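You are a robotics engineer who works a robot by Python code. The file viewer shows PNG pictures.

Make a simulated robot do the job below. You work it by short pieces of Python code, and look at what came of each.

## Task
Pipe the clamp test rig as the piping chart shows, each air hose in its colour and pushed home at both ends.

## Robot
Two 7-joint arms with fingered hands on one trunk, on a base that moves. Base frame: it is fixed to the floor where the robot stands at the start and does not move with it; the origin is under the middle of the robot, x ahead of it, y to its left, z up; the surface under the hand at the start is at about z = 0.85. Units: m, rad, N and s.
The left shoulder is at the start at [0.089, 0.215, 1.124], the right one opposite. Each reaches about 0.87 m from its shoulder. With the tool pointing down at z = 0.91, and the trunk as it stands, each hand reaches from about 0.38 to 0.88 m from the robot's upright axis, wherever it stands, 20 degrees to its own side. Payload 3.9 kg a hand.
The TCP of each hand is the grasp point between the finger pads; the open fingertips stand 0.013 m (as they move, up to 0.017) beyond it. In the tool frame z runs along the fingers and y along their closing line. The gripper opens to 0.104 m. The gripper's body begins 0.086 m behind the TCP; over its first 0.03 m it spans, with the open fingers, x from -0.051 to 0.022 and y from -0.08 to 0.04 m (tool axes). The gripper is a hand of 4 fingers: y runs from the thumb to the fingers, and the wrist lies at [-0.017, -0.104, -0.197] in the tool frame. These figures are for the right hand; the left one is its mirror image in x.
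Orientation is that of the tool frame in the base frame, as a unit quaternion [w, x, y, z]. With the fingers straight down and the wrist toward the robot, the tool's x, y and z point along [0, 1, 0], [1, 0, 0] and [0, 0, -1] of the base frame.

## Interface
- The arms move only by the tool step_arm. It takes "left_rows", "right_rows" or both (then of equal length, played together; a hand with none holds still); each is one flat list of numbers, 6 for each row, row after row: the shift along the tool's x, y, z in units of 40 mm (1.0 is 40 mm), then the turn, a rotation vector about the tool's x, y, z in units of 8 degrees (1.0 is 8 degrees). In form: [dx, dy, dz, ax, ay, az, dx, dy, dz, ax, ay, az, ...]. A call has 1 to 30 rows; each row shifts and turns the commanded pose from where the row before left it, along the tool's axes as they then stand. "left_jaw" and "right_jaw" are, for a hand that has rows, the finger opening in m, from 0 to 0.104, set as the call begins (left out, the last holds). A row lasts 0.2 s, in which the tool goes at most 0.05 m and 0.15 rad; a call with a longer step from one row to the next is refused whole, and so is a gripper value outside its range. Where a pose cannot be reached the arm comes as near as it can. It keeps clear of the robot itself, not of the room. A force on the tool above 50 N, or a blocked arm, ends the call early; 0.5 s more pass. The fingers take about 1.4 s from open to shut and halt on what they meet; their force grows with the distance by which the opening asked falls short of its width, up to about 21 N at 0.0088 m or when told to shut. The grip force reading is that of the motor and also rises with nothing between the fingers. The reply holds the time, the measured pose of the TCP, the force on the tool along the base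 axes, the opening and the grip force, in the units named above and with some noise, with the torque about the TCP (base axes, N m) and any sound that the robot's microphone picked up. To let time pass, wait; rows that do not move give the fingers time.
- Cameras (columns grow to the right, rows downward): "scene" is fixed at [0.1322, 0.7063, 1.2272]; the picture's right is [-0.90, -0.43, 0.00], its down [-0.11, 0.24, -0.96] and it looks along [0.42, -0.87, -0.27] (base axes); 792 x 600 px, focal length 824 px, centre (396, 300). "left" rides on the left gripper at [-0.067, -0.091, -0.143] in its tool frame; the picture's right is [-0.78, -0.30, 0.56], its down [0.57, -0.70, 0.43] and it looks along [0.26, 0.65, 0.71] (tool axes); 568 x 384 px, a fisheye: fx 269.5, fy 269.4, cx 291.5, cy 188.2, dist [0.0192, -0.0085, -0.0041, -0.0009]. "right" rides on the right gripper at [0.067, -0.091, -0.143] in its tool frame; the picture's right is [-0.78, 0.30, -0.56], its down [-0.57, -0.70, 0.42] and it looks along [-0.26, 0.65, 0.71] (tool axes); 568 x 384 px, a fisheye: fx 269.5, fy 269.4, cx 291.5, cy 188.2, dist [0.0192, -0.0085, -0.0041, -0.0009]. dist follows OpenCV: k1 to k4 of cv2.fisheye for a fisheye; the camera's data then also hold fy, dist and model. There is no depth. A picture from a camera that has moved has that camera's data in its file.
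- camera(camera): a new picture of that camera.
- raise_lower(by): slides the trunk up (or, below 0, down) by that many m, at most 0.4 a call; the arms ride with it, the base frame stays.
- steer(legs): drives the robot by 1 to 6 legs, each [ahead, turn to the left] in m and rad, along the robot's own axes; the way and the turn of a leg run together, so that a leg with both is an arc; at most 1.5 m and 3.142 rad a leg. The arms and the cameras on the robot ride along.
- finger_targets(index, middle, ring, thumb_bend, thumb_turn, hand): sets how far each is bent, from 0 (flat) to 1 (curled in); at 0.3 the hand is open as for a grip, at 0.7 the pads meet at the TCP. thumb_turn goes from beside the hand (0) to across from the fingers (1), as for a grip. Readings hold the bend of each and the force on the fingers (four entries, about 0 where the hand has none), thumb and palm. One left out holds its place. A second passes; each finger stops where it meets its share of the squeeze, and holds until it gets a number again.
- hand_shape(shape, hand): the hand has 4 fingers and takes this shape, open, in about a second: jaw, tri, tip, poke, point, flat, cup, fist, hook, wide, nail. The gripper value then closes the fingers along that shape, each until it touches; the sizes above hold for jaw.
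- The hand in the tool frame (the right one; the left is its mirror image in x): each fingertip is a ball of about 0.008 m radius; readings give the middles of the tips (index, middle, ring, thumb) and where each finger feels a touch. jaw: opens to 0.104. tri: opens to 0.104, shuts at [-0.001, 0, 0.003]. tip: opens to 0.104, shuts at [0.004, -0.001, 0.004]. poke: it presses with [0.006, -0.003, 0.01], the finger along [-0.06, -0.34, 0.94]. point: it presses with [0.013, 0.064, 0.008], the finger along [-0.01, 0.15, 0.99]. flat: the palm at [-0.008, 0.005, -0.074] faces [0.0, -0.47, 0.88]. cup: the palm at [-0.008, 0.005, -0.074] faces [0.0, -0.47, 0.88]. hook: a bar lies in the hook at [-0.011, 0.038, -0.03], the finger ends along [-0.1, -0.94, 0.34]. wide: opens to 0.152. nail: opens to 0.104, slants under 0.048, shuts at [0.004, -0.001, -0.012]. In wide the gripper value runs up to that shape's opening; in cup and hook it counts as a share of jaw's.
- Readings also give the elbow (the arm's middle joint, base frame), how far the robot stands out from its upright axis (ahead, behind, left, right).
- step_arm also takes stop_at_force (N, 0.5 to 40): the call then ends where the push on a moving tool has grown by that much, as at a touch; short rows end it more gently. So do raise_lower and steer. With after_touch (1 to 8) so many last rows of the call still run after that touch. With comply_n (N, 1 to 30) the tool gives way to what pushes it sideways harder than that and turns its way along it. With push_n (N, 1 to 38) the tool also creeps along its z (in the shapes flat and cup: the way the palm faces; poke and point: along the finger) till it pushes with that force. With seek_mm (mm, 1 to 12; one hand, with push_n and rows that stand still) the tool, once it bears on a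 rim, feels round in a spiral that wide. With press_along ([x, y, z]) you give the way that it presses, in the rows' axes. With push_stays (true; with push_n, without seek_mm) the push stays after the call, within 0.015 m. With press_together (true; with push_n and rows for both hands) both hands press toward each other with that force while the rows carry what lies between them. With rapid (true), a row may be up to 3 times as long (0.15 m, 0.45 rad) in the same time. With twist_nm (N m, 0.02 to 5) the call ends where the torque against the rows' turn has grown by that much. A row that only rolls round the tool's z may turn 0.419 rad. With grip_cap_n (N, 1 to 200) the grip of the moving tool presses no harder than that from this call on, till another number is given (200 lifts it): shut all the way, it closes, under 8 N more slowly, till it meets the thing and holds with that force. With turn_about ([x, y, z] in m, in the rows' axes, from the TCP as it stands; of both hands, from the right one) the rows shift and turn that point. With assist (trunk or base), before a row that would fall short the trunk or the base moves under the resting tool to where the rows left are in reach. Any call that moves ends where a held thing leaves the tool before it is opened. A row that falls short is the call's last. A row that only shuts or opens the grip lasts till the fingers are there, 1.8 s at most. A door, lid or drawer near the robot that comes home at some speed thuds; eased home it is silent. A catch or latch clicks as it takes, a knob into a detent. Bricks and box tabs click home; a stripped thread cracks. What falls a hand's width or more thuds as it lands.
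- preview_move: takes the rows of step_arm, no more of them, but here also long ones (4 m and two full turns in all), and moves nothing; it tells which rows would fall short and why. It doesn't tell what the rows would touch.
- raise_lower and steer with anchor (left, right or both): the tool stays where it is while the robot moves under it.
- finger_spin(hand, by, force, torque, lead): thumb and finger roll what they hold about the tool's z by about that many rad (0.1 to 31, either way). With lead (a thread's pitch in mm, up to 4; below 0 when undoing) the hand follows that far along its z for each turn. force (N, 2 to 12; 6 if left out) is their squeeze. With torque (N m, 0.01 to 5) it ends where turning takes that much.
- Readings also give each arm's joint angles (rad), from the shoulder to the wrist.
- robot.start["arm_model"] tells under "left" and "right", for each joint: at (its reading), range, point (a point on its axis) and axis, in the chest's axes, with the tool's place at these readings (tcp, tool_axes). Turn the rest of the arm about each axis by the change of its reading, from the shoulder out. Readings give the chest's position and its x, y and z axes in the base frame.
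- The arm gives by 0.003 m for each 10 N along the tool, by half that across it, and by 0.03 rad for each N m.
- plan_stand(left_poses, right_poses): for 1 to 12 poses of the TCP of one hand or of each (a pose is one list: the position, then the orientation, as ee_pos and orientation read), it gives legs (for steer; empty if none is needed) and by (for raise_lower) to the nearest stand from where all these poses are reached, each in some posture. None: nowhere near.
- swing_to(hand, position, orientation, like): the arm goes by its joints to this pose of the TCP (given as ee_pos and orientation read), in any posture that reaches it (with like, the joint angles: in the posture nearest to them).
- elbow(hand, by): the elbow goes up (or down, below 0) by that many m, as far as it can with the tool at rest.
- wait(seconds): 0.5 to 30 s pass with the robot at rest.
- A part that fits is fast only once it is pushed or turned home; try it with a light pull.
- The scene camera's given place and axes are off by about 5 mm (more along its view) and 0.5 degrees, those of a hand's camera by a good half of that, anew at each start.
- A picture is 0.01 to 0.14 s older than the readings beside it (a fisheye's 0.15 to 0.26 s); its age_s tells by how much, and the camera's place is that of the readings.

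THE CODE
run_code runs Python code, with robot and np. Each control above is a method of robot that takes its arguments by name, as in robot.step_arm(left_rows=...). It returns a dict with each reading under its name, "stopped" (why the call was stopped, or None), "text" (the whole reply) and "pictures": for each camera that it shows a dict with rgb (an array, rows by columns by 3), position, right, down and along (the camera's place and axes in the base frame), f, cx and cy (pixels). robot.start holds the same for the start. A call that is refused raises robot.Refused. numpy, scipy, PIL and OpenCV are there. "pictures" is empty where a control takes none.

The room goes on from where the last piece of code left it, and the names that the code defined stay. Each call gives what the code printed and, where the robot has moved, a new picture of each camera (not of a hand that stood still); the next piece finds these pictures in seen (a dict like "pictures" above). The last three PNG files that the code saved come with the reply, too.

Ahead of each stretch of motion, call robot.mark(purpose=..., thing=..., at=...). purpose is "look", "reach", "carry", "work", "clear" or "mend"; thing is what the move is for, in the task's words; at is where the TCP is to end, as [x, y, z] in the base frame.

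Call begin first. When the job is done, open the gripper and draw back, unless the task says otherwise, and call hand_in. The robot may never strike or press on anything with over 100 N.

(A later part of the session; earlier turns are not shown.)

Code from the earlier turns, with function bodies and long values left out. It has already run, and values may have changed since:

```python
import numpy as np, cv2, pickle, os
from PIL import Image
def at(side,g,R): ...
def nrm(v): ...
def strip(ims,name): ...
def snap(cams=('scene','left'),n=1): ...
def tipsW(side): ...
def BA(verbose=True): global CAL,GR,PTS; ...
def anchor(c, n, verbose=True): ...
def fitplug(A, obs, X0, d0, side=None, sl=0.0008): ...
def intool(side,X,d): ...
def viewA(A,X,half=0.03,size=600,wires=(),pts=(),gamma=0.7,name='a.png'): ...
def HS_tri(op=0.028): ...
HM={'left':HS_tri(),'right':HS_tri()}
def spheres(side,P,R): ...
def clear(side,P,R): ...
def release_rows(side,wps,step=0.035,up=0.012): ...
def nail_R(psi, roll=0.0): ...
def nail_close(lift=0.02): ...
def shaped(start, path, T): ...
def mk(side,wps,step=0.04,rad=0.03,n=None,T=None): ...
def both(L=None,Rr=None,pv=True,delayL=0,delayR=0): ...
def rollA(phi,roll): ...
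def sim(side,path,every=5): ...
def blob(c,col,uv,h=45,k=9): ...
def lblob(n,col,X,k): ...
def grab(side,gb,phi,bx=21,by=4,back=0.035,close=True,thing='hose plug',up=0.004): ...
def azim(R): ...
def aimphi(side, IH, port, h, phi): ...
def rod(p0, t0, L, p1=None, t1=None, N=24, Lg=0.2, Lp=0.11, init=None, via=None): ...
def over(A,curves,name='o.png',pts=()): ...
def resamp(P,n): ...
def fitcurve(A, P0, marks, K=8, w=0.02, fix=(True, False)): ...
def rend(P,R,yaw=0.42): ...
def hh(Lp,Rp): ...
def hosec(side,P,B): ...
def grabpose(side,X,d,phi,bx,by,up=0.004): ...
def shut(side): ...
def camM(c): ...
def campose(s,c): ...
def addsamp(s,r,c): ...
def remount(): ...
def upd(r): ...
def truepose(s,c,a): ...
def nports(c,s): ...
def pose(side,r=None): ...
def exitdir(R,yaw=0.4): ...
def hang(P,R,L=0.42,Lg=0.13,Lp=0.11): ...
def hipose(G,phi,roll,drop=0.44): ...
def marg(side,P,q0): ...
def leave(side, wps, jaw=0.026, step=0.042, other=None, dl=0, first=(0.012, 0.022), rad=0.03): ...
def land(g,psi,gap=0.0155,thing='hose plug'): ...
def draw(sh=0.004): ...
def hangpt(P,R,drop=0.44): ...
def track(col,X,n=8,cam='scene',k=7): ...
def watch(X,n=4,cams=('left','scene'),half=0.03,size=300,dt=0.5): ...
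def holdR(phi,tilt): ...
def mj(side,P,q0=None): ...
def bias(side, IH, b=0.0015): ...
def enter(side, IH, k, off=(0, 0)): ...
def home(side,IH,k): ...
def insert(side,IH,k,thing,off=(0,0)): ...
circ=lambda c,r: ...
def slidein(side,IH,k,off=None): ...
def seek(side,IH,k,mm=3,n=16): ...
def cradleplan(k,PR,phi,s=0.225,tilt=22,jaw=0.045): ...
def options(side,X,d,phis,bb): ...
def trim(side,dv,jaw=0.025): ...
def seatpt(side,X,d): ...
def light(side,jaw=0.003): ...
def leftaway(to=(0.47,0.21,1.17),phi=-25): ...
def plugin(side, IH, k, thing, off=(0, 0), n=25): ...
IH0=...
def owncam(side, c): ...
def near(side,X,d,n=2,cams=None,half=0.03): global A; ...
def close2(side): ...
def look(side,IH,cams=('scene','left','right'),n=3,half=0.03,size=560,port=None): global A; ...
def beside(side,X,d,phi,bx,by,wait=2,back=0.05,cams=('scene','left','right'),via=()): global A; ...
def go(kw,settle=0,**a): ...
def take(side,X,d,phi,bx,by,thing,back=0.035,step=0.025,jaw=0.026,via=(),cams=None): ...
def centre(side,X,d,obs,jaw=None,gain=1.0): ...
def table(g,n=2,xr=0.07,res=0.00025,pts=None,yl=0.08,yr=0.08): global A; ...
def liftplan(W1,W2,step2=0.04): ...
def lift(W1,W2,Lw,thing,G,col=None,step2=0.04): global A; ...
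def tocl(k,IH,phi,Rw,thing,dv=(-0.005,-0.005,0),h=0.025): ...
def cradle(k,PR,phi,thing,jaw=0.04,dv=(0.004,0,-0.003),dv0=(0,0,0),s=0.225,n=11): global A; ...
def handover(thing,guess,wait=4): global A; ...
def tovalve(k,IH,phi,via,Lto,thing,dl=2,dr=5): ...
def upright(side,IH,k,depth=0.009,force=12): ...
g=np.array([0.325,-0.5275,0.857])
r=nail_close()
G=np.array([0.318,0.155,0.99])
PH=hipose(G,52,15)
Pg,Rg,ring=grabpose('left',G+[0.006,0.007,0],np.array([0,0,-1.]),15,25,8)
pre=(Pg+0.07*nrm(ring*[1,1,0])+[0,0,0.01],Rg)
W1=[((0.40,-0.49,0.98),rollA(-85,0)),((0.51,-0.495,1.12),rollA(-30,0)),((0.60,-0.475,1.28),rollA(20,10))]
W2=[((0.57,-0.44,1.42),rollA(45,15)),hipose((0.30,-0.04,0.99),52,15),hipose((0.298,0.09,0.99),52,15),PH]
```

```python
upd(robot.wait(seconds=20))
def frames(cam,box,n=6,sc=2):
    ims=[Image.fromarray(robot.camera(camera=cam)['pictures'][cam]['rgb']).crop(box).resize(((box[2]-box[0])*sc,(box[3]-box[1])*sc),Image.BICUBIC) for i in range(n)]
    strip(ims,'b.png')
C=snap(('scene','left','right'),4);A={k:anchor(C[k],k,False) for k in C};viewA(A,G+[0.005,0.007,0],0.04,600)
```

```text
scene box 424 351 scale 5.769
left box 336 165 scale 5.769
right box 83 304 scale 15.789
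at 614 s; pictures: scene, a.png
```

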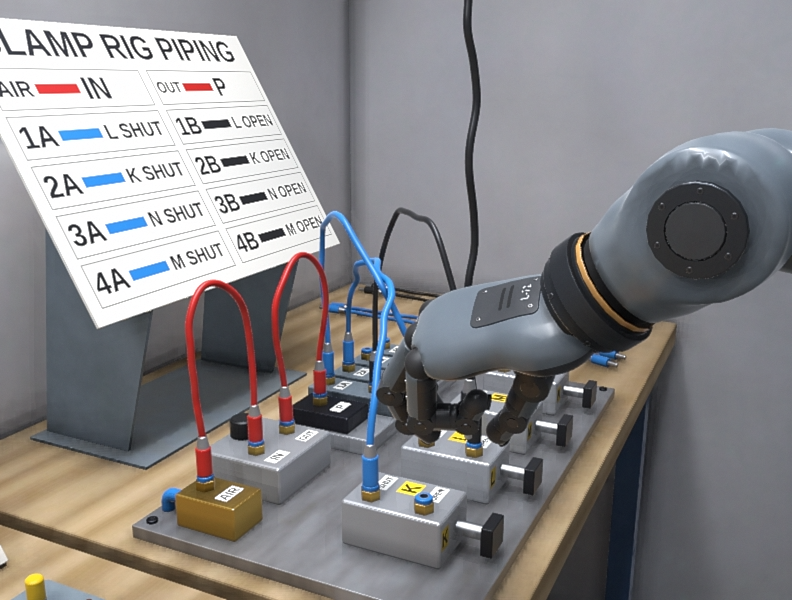

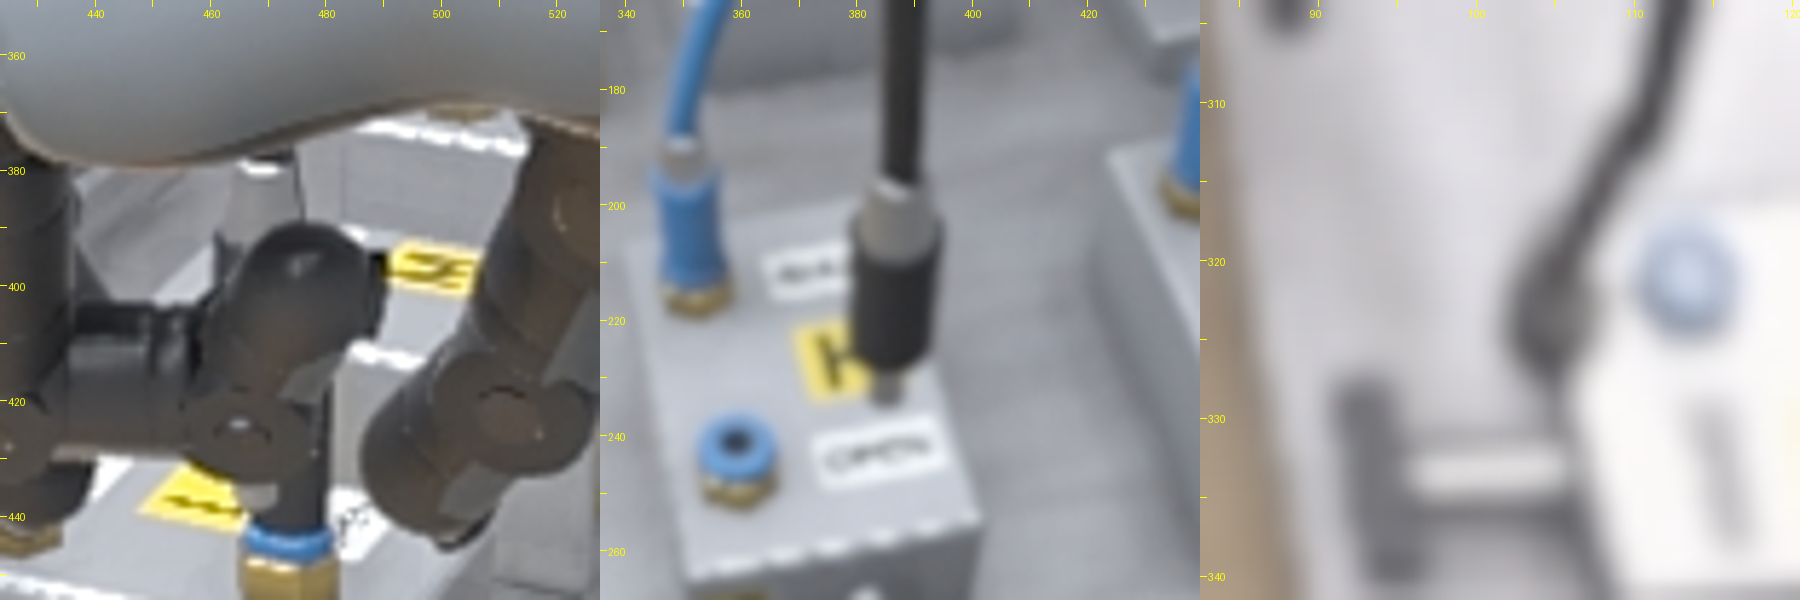

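```python
X,d=fitplug(A,[('scene','top',(468.6,378.8),.6),('scene','tip',(467.7,437.5),.7),('left','top',(387.8,195.8),.7),('left','rear',(387,204),.7),('left','front',(385.7,223.3),.7),('left','tip',(385.2,232.3),.8),('right','mid',(104.7,324),.8)],G,[0,0,-1])
take('left',X,d,15,25,8,'second black hose, hanging plug')
```

```text
res [ 0.9  0.6 -0.7 -0.6 -0.5 -1.3  0.1  0.2  0.3  0.6  0.1  0.9  1.2 -0.2  0.   0. ]
centre [0.3294 0.162  0.9861] dir [ 0.006 -0.007 -1.   ] tip [0.3295 0.1618 0.9611]
rows 5 hand-hand (0.308, 4, 22, 13)
  left {} q [-0.5   0.06 -0.33  2.18 -0.03 -0.82  0.55] elbow [-0.17  0.23  1.13]
left t 615.4  [0.3246 0.1615 0.992 ] F [-0.4, -0.1, -0.6] ff [0.0, 0.0, 0.0, 0.1, 0.0] 
off [-0.5 -0.7  1.3]
scene {'tip': (467.2, 437.1), 'front': (467.7, 421.3), 'rear': (468.7, 391.7), 'top': (469.1, 379.2)}
left {'tip': (302.1, 258.9), 'front': (298.8, 250.0), 'rear': (292.0, 230.7), 'top': (288.7, 221.5)}
scene box 429 367 scale 7.692
left box 253 198 scale 7.143
centre [2.3 3.1 7.2] at tips [0.8 3.6 4. ] dir [ 0.42 -0.12  0.9 ]
at 616 s; pictures: scene, left, a.png
```

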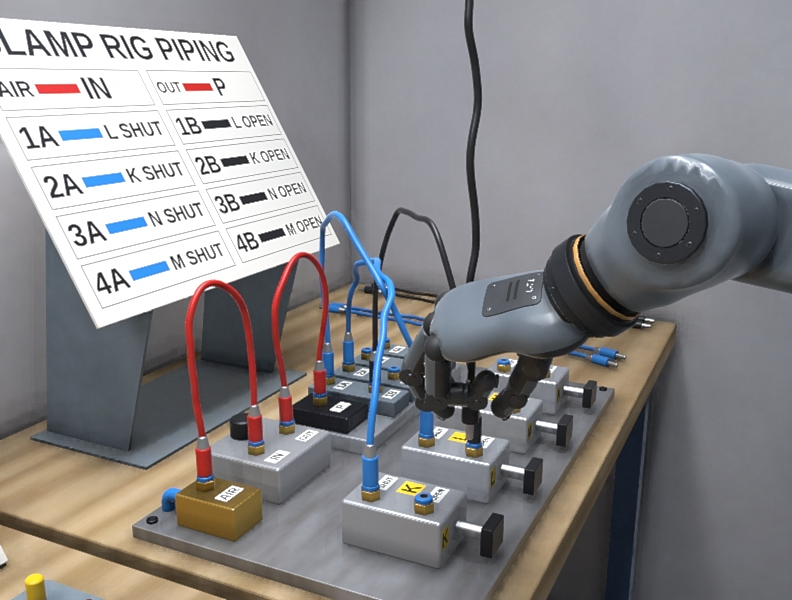

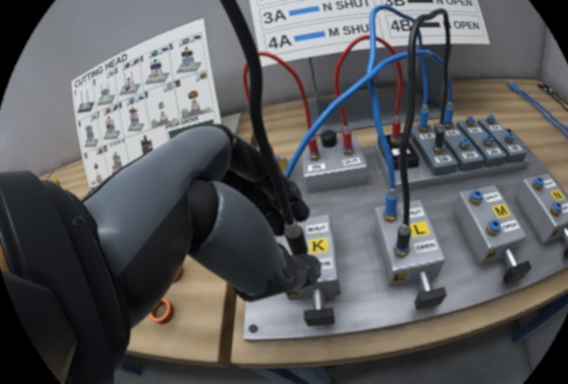

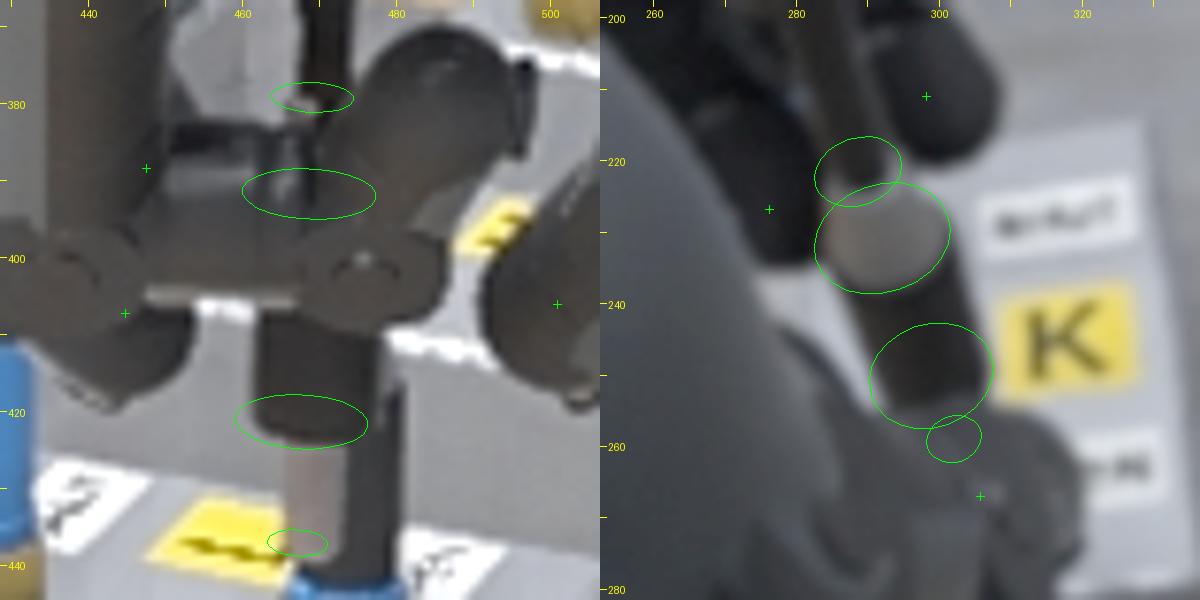

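```python
X,d=centre('left',X,d,[('scene','tip',(469.3,437.5),.6),('scene','front',(469.6,421),.5),('scene','top',(470.7,379),.7),('left','rear',(292.3,230.5),.6),('left','front',(299,250),.7),('left','top',(288.7,221.3),.7)])
```

```text
res [-0.3 -1.1 -0.5 -0.1 -1.1 -0.7 -0.1  1.   0.   1.4  0.5  0.3 -0.   0. ]
centre [0.3284 0.1618 0.9866] dir [-0.017 -0.001 -1.   ] tip [0.328  0.1617 0.9616]
centre [2.1 2.2 6.7] at tips [0.8 2.6 4. ] dir [ 0.43 -0.14  0.89]
trim [2.1 0.1 0.7]
scene {'tip': (469.1, 436.8), 'front': (469.3, 420.9), 'rear': (469.7, 391.1), 'top': (469.9, 378.5)}
left {'tip': (303.9, 258.3), 'front': (300.9, 248.8), 'rear': (294.3, 228.4), 'top': (291.1, 218.7)}
scene box 430 367 scale 7.692
left box 254 196 scale 6.977
centre [-0.4  2.4  5.8] at tips [-1.2  2.7  4. ] dir [ 0.43 -0.14  0.89]
at 617 s; pictures: scene, a.png
```

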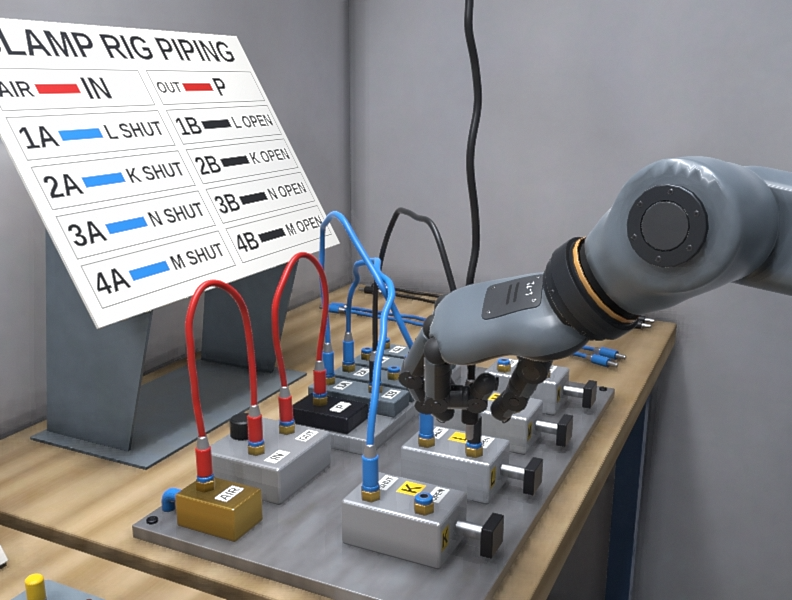

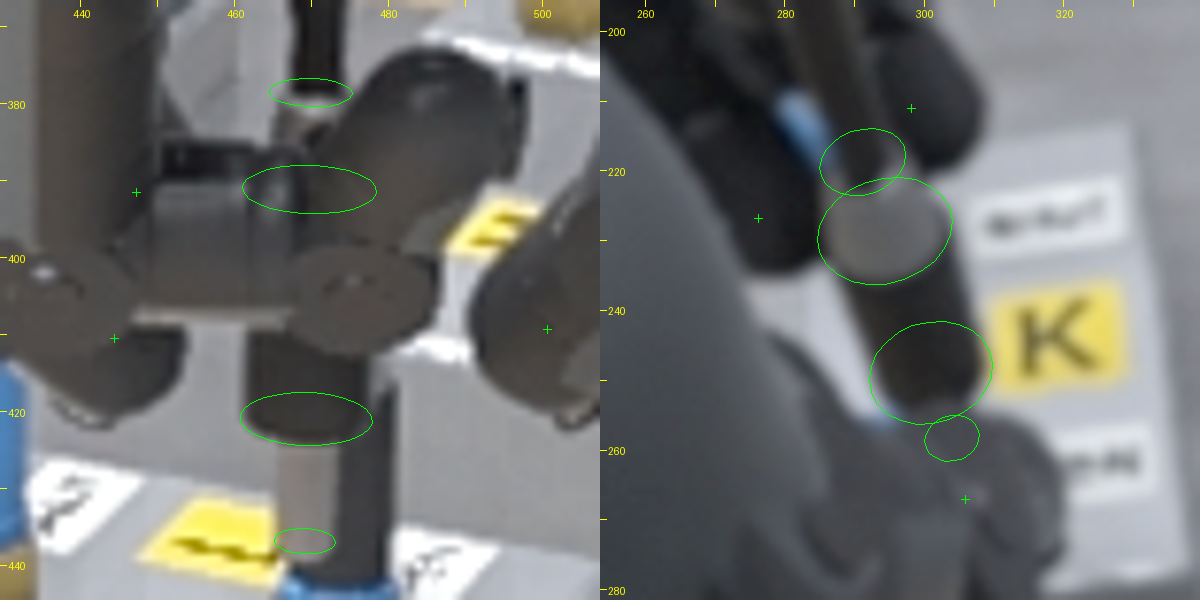

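```python
print(close2('left'));near('left',X,d,n=3)
```

```text
light t 618.2 0.0068 [2.4, 3.2, 0.1, 0.0, 4.8, 0.0] [[-0.0077, 0.0091, 0.0038], [0.0109, 0.0093, 0.0043], [0.0304, -0.0073, -0.0574], [-0.0003, -0.0122, 0.002]]
t 619.1 grip [5.6, 7.5, 0.0, 0.0, 11.5, 0.0] [[-0.0063, 0.0082, 0.004], [0.0114, 0.0099, 0.0046], [0.0299, -0.0056, -0.0629], [0.0002, -0.0111, 0.002]]
True
scene {'tip': (469.1, 436.8), 'front': (469.3, 420.9), 'rear': (469.7, 391.1), 'top': (469.9, 378.5)}
left {'tip': (303.7, 258.4), 'front': (300.7, 248.9), 'rear': (294.1, 228.5), 'top': (290.9, 218.8)}
scene box 430 367 scale 7.692
left box 254 196 scale 6.977
centre [-0.2  2.4  5.7] at tips [-1.   2.7  4. ] dir [ 0.43 -0.14  0.89]
at 619 s; pictures: scene, left, a.png
```

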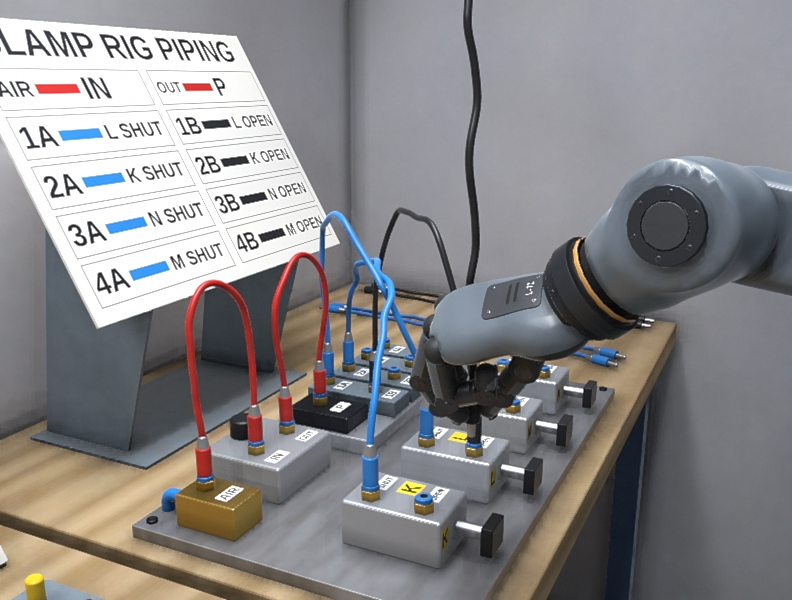

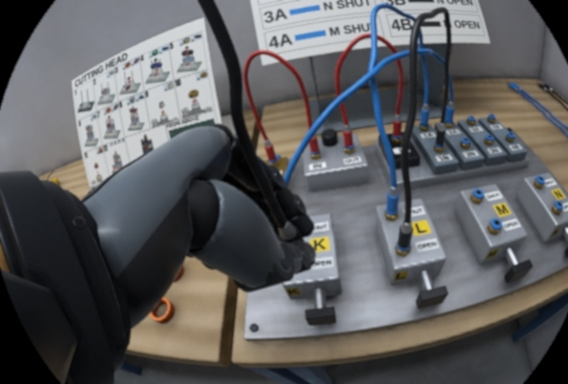

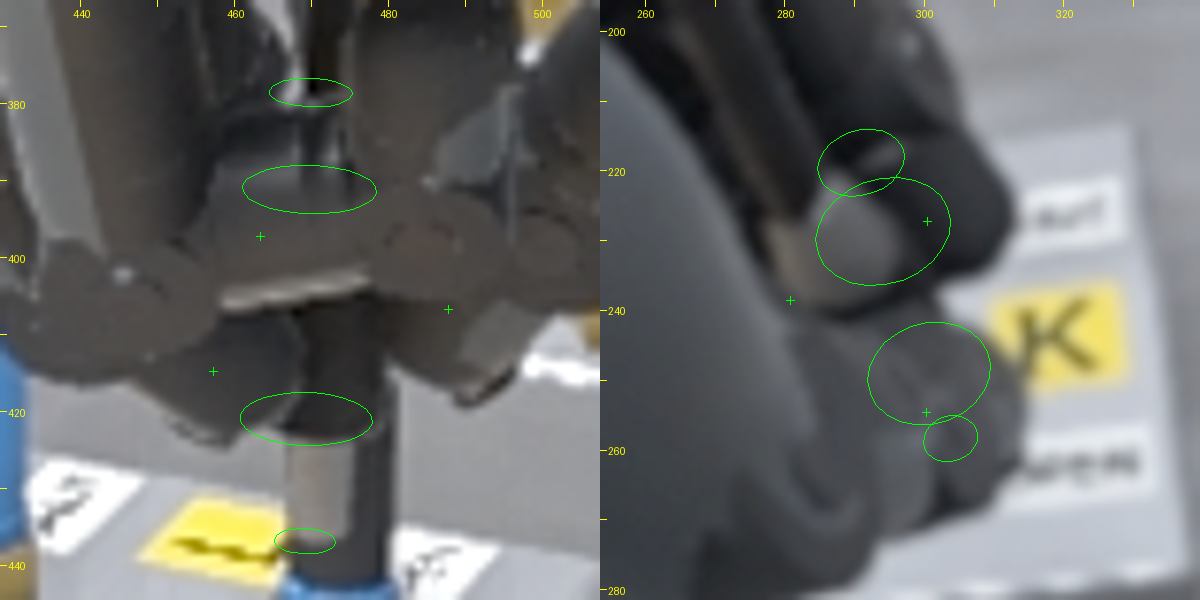

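```python
X,d=fitplug(A,[('scene','tip',(470.8,435.3),.6),('scene','front',(471,419.7),.6),('left','rear',(287.3,232),.7),('left','top',(281.5,224),.7)],X,d,side='left',sl=0.001)
IHL=intool('left',X,d)
def arch(a,b): return rod(PTS[a]+[0,0,0.033],[0,0,1],0.42,PTS[b]+[0,0,0.033],[0,0,-1],Lg=0.13)
CV={'L-':arch('LO','B1'),'L+':arch('LS','A1'),'K+':arch('KS','A2')}
AA={'scene':A['scene'],'left':anchor(robot.camera(camera='left')['pictures']['left'],'left',False)}
over(AA,list(CV.values()))
print(np.round(CV['L-'][::2],3))
```

```text
res [-0.2 -0.6  0.2  0.7 -0.3  0.4  0.2 -0.5  0.1  0.2 -0.   0.2  0.2]
in tool: centre [2.2 0.8 2.6] dir [ 0.307 -0.116  0.945]
centre [0.3258 0.1647 0.988 ] dir [ 0.046 -0.126 -0.991] tip [0.3269 0.1615 0.9633]
[[ 0.357  0.071  0.947]
 [ 0.357  0.071  0.982]
 [ 0.359  0.069  1.017]
 [ 0.368  0.063  1.051]
 [ 0.383  0.052  1.08 ]
 [ 0.407  0.036  1.1  ]
 [ 0.435  0.017  1.107]
 [ 0.463 -0.002  1.098]
 [ 0.485 -0.018  1.077]
 [ 0.5   -0.028  1.047]
 [ 0.507 -0.033  1.013]
 [ 0.509 -0.035  0.978]
 [ 0.509 -0.034  0.943]]
at 619 s; pictures: o.png
```

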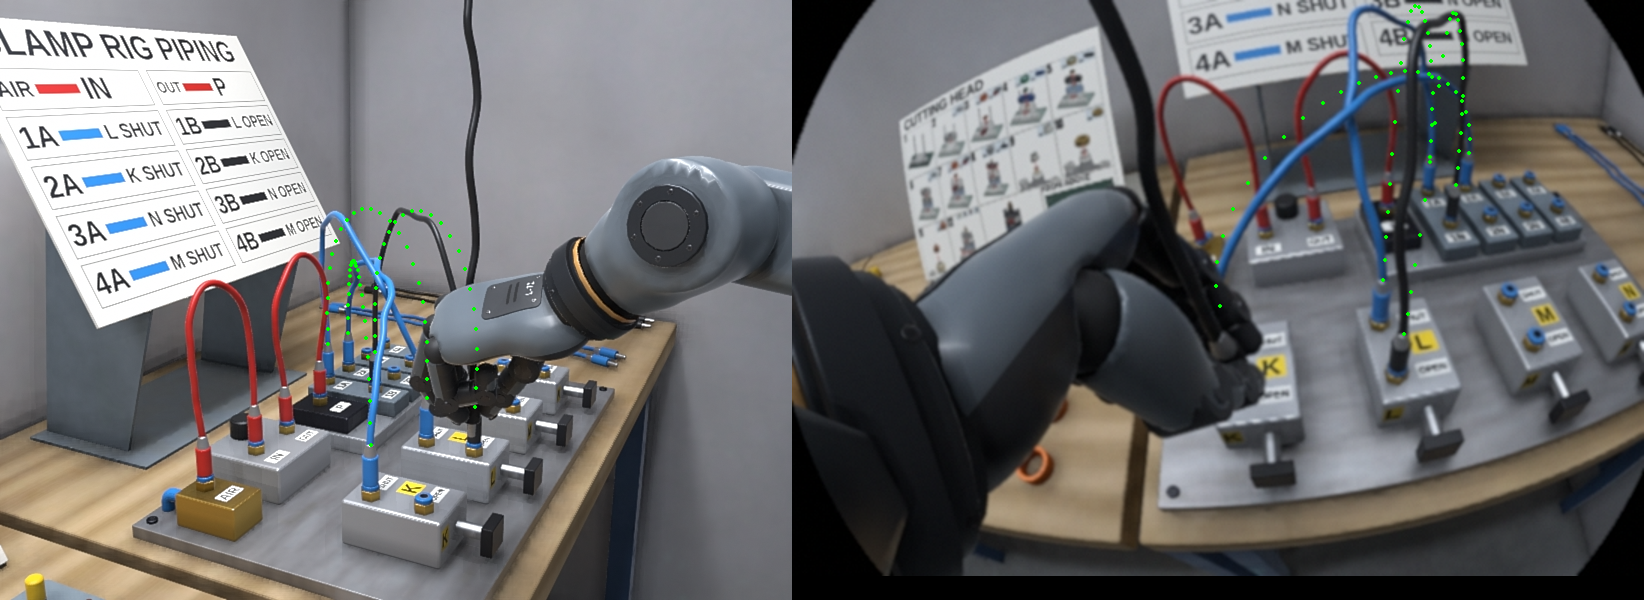

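```python
SKIP={'KO'}
def hcl(side,P):
    X_,r_=spheres(side,*P);return {k:round(float((np.linalg.norm(X_[:,None]-resamp(c,60)[0][None],axis=2).min(1)-r_).min()-0.003),3) for k,c in CV.items()}
for phi in (10,22,30):
    Pi=aimphi('left',IHL,PTS['KO'],-0.014,phi);print(phi,{k:v for k,v in clear('left',*Pi).items() if v[0]<0.02},mj('left',Pi),hcl('left',Pi))
for x in (0.30,0.32,0.34):
    for ph in (-18,-30):
        P1=at('right',(x,-0.065,1.11),holdR(ph,12));P2=at('right',(x-0.01,-0.05,1.025),holdR(ph,30));print(x,ph,mj('right',P1),mj('right',P2),hcl('right',P1),hcl('right',P2))
        cv,W=cradleplan('KO',P2,-8);print('   ',np.round(W[-1][0],3),[mj('left',w) for w in W],hcl('left',W[-1]))
```

```text
10 {'blocks': (0.014, 4), 'ports': (0.005, 1)} (0.58, 4) {'L-': 0.093, 'L+': 0.097, 'K+': 0.004}
22 {'blocks': (0.014, 4), 'ports': (0.005, 1)} (0.43, 2) {'L-': 0.092, 'L+': 0.1, 'K+': 0.009}
30 {'blocks': (0.014, 4), 'ports': (0.006, 1)} (0.29, 2) {'L-': 0.088, 'L+': 0.101, 'K+': 0.011}
0.3 -18 (0.12, 4) (0.29, 4) {'L-': 0.121, 'L+': 0.153, 'K+': 0.193} {'L-': 0.12, 'L+': 0.142, 'K+': 0.187}
    [0.268 0.135 1.092] [(0.25, 4), (0.06, 4), (-1.0, 4)] {'L-': 0.098, 'L+': 0.136, 'K+': 0.135}
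0.3 -30 (0.17, 4) (0.34, 4) {'L-': 0.127, 'L+': 0.158, 'K+': 0.198} {'L-': 0.124, 'L+': 0.148, 'K+': 0.193}
    [0.296 0.131 1.104] [(0.27, 4), (0.11, 4), (0.03, 4)] {'L-': 0.084, 'L+': 0.118, 'K+': 0.119}
0.32 -18 (0.15, 4) (0.32, 4) {'L-': 0.109, 'L+': 0.14, 'K+': 0.178} {'L-': 0.113, 'L+': 0.131, 'K+': 0.171}
    [0.281 0.132 1.098] [(0.25, 4), (0.08, 4), (0.03, 4)] {'L-': 0.09, 'L+': 0.126, 'K+': 0.127}
0.32 -30 (0.16, 4) (0.37, 4) {'L-': 0.115, 'L+': 0.146, 'K+': 0.182} {'L-': 0.116, 'L+': 0.137, 'K+': 0.176}
    [0.315 0.129 1.109] [(0.28, 4), (0.14, 4), (0.05, 4)] {'L-': 0.076, 'L+': 0.105, 'K+': 0.108}
0.34 -18 (0.18, 4) (0.36, 4) {'L-': 0.098, 'L+': 0.127, 'K+': 0.162} {'L-': 0.108, 'L+': 0.122, 'K+': 0.154}
    [0.297 0.129 1.103] [(0.26, 4), (0.1, 4), (0.04, 4)] {'L-': 0.081, 'L+': 0.115, 'K+': 0.118}
0.34 -30 (0.21, 4) (0.39, 4) {'L-': 0.104, 'L+': 0.133, 'K+': 0.167} {'L-': 0.11, 'L+': 0.126, 'K+': 0.159}
    [0.336 0.127 1.112] [(0.28, 4), (0.17, 4), (0.11, 4)] {'L-': 0.069, 'L+': 0.093, 'K+': 0.095}
at 619 s; pictures: none, as the robot has not moved
```

```python
X,d=tocl('KO',IHL,20,[at('right',(0.40,-0.02,1.29),rollA(18,8)),at('right',(0.36,-0.068,1.12),holdR(-26,12))],'second black hose to K OPEN')
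```

```text
rows 15 hand-hand (0.166, 13, 22, 13)
  left {'ports': (0.009, 14, 1)} q [-0.37  0.09 -0.35  1.96 -0.28 -0.81  0.79] elbow [-0.13  0.24  1.12]
  right {} q [ 0.5   0.73 -1.02  2.27  0.14 -1.71  1.77] elbow [ 0.1  -0.39  1.21]
  n 15 margin 0.18 row 9 joint 4 end q [ 0.5   0.73 -1.02  2.27  0.14 -1.71  1.77] elbow [ 0.1  -0.39  1.21]
left t 622.8  [0.3572 0.1794 0.9463] F [-0.2, 0.4, -0.4] ff [5.5, 7.5, 0.1, 0.1, 11.5] 
right t 622.8  [ 0.3603 -0.0701  1.1063] F [-0.7, 0.0, 0.6] ff [7.5, 0.0, 0.0, 0.0, 7.0] 
scene {'tip': (421.6, 490.4), 'front': (421.9, 475.0), 'rear': (422.4, 446.1), 'top': (422.6, 433.9)} port [423.5 495.4]
left {'tip': (303.7, 258.4), 'front': (298.4, 250.2), 'rear': (287.1, 232.3), 'top': (281.6, 223.7)} port [306.3 262.3]
right {'tip': (44.9, 273.8), 'front': (40.8, 270.8), 'rear': (32.9, 264.7), 'top': (29.4, 261.9)} port [ 46.5 275.8]
scene box 383 432 scale 7.368
left box 254 205 scale 6.667
right box 18 248 scale 13.333
tip off [1.3 0.8 4.4] [[-0.0063, 0.0082, 0.004], [0.0114, 0.0099, 0.0046], [0.0294, -0.0052, -0.0637], [0.0002, -0.0111, 0.002]]
at 623 s; pictures: scene, right, left, a.png
```

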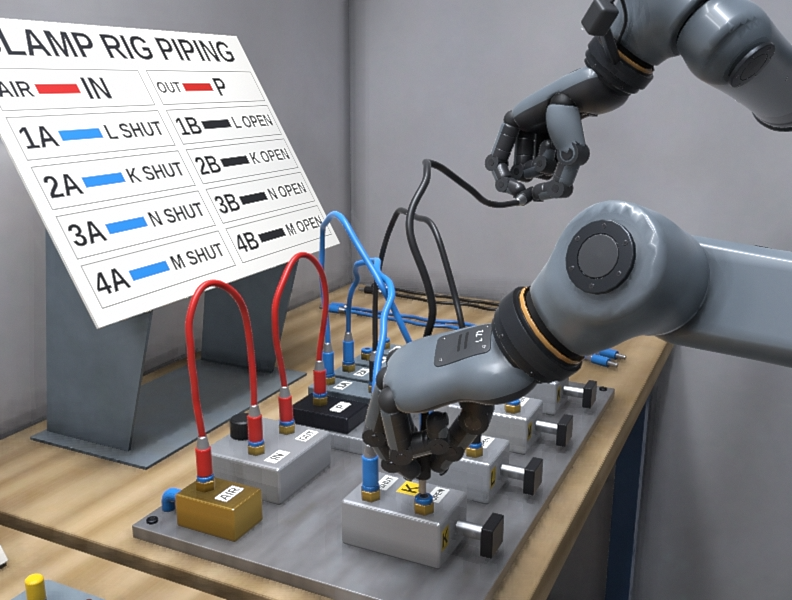

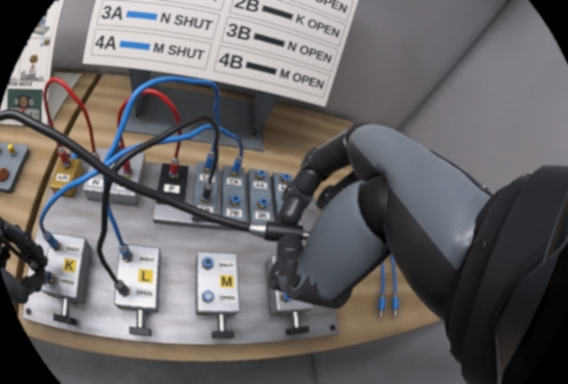

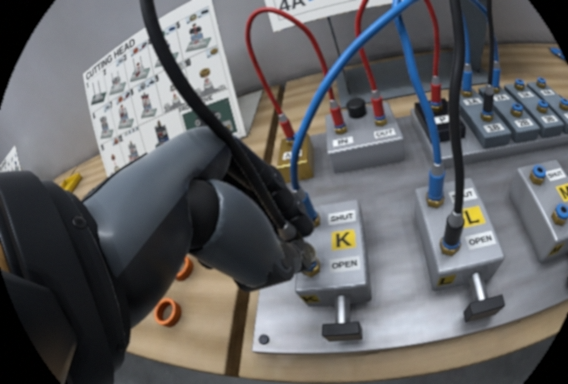

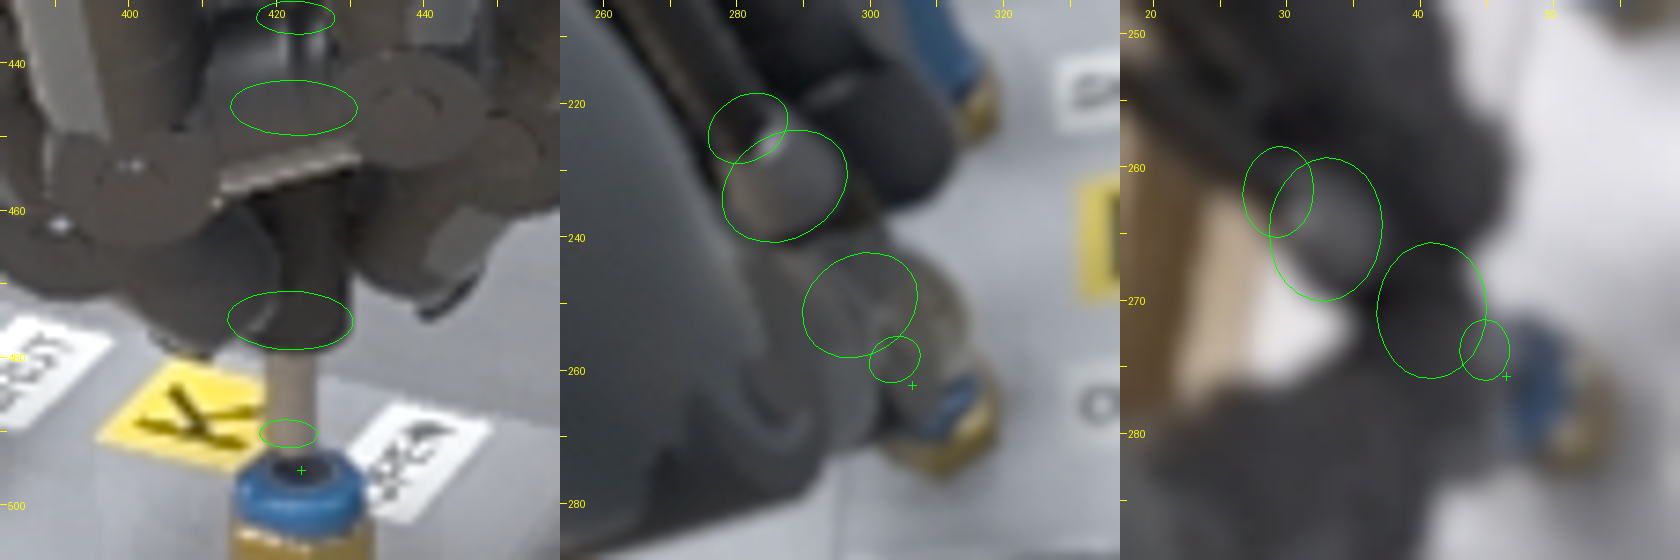

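```python
h=plugin('left',IHL,'KO','second black hose into K OPEN',(0.001,0.0007))
X,d=look('left',IHL,cams=('scene','left'),port='KO')
```

```text
seek t 627.9 stopped in row 1 (left hand): it sank and bears again, or is held from two sides; the commanded pose is now the measured one [ -0.1   0.3 -14.3] [-2.1, -1.8, 2.9] snap [ -2.   -0.7 -16.3]
['the left tool went since the first touch: [-0.0005, -0.0008, -0.0109]']
[11.4, 16.2, 0.0, 0.1, 21.2, 0.0]
seat [array([0.0026, 0.0019, 0.0012]), array([ 0.266 , -0.1526,  0.9518])]
scene {'tip': (423.2, 512.3), 'front': (424.1, 496.8), 'rear': (425.8, 467.9), 'top': (426.5, 455.8)} port [423.5 495.4]
left {'tip': (303.7, 258.4), 'front': (298.4, 250.2), 'rear': (287.1, 232.3), 'top': (281.6, 223.7)} port [297.3 248.8]
scene box 387 455 scale 7.568
left box 254 205 scale 6.667
tip off [ -0.1   0.3 -14.3] [[-0.0066, 0.0063, 0.0029], [0.0108, 0.0102, 0.0028], [0.0294, -0.0052, -0.0637], [-0.0015, -0.0088, 0.0016]]
at 628 s; pictures: scene, left, a.png
```

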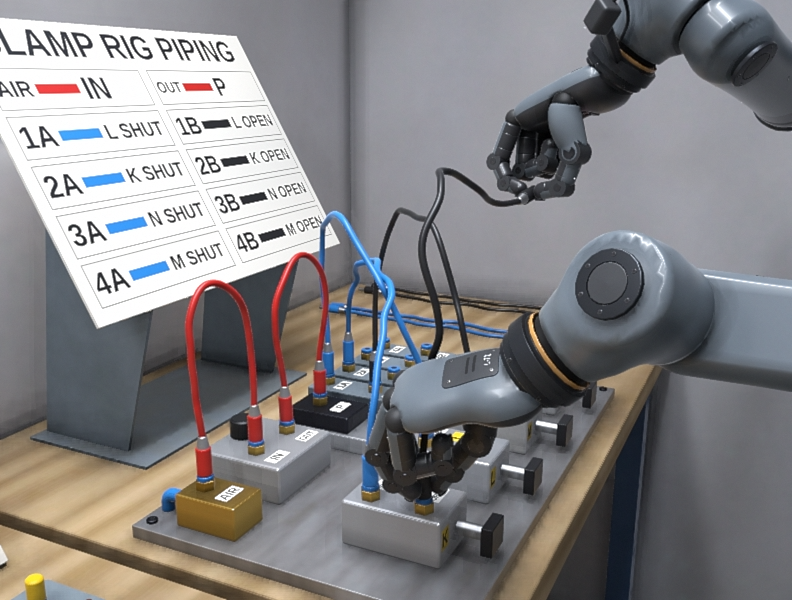

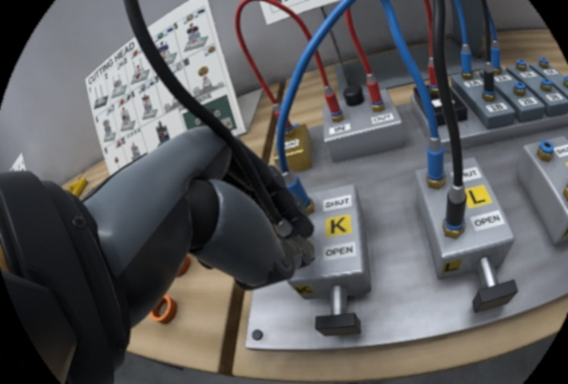

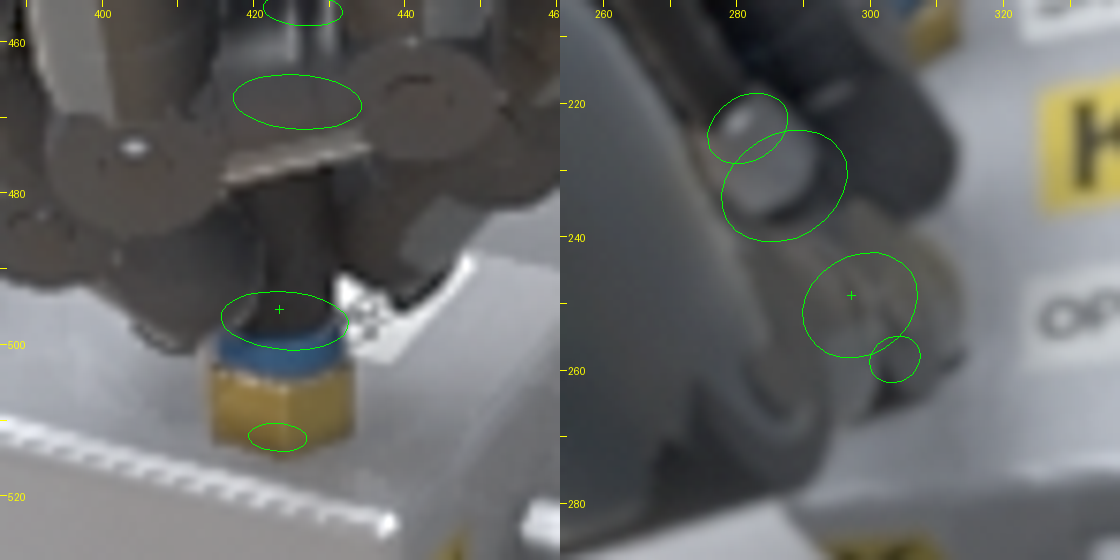

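```python
cv0=rod(PTS['KO']+[0,0,0.033],[0,0,1],0.42,*rend(*pose('right')),Lg=0.13)
C=snap(('scene','right'),2);A={k:anchor(C[k],k,False) for k in C}
over(A,[cv0]);print(np.round(cv0[::2],3))
PR=at('right',(0.35,-0.05,1.025),holdR(-28,30));cv,W=cradleplan('KO',PR,5);print(np.round(cv[::2],3),[mj('left',w) for w in W],[hcl('left',w) for w in W])
```

```text
[[ 0.357  0.18   0.947]
 [ 0.357  0.184  0.982]
 [ 0.358  0.192  1.016]
 [ 0.358  0.198  1.051]
 [ 0.36   0.197  1.086]
 [ 0.361  0.183  1.118]
 [ 0.362  0.159  1.142]
 [ 0.362  0.127  1.156]
 [ 0.362  0.092  1.158]
 [ 0.362  0.057  1.153]
 [ 0.361  0.024  1.143]
 [ 0.36  -0.01   1.133]
 [ 0.36  -0.044  1.124]]
[[ 0.357  0.18   0.947]
 [ 0.357  0.185  0.982]
 [ 0.357  0.194  1.016]
 [ 0.356  0.201  1.05 ]
 [ 0.355  0.197  1.085]
 [ 0.354  0.18   1.115]
 [ 0.352  0.15   1.133]
 [ 0.351  0.116  1.135]
 [ 0.35   0.083  1.123]
 [ 0.35   0.054  1.103]
 [ 0.35   0.029  1.079]
 [ 0.35   0.002  1.056]
 [ 0.35  -0.027  1.037]] [(0.27, 4), (0.16, 4), (0.15, 4)] [{'L-': 0.122, 'L+': 0.128, 'K+': 0.056}, {'L-': 0.112, 'L+': 0.124, 'K+': 0.088}, {'L-': 0.065, 'L+': 0.087, 'K+': 0.088}]
at 628 s; pictures: o.png
```

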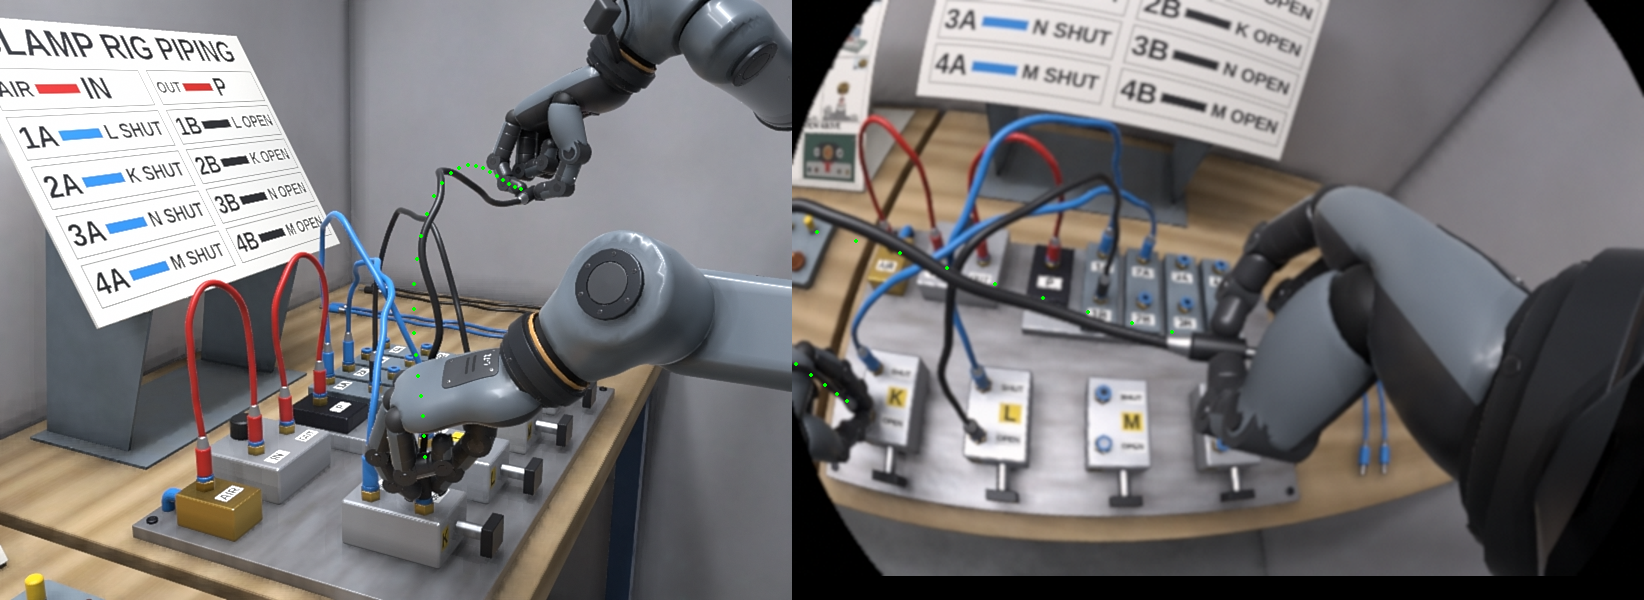

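```python
cradle('KO',PR,5,'second black hose, middle',jaw=0.04,dv0=(-0.005,0,0),dv=(0.003,0,-0.005))
```

```text
[[0.351 0.207 1.035]
 [0.353 0.186 1.092]
 [0.356 0.127 1.108]]
rows 13 hand-hand (0.118, 11, 21, 22)
  left {'blocks': (0.011, 0, 12), 'ports': (-0.006, 0, 1)} q [-0.06  0.42 -0.39  2.35  0.24 -1.36  0.83] elbow [-0.05  0.33  1.13]
  right {} q [ 0.24  0.74 -1.1   2.09 -0.24 -1.19  2.06] elbow [ 0.03 -0.4   1.18]
(0.16, 4) (0.42, 4)
left t 630.8  [0.3595 0.1267 1.1078] F [-0.1, -0.6, -0.1] ff [0.0, 0.0, 0.0, 0.0, 0.0] 
right t 630.8  [ 0.353  -0.0465  1.0121] F [0.3, -0.4, -0.5] ff [7.4, 0.0, 0.1, 0.0, 6.7] 
scene box 375 137 scale 3.846
left box 195 133 scale 3.158
at 631 s; pictures: scene, right, left, a.png
```

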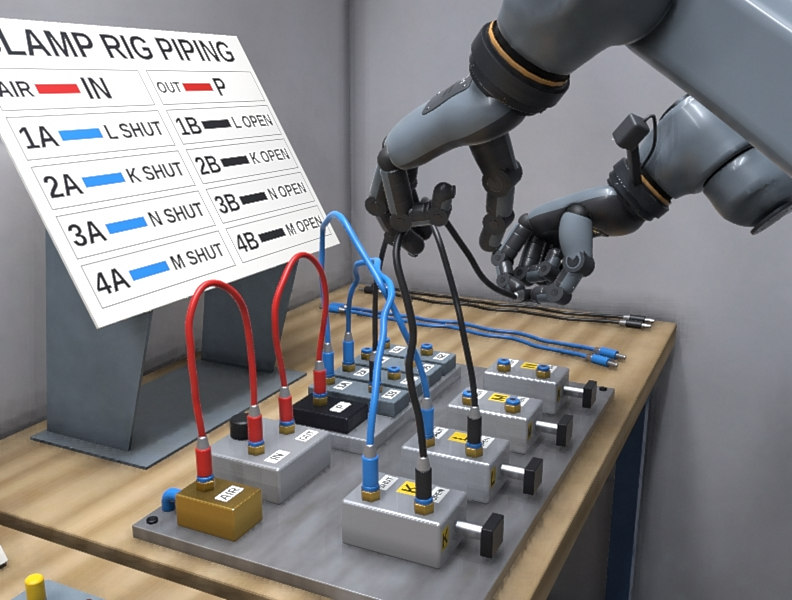

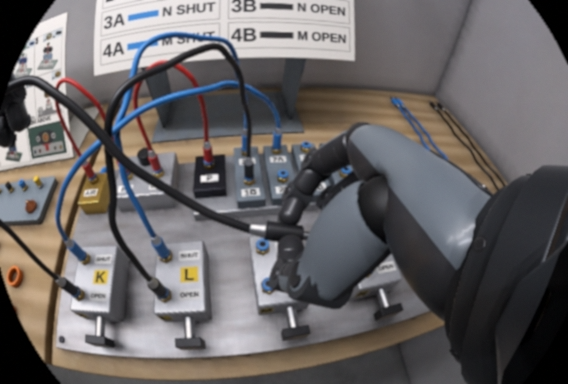

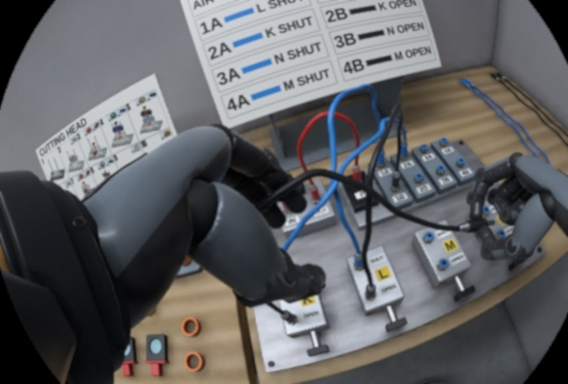

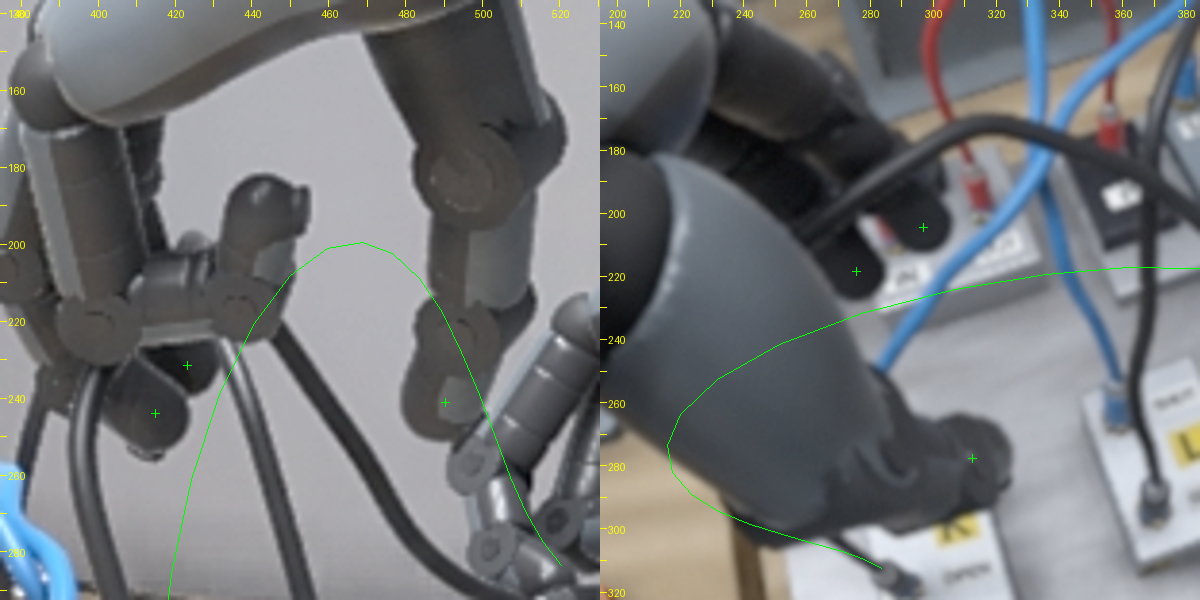

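```python
handover('second black hose, second plug',(0.35,0.01,0.967),2)
```

```text
632.7 [0.0, 0.1, 0.0, 0.0, 0.0, 0.0] 0.0
636.0 None
scene box 442 302 scale 4.762
left box 372 217 scale 6.122
right box 138 203 scale 4.167
at 639 s; pictures: scene, right, left, a.png
```

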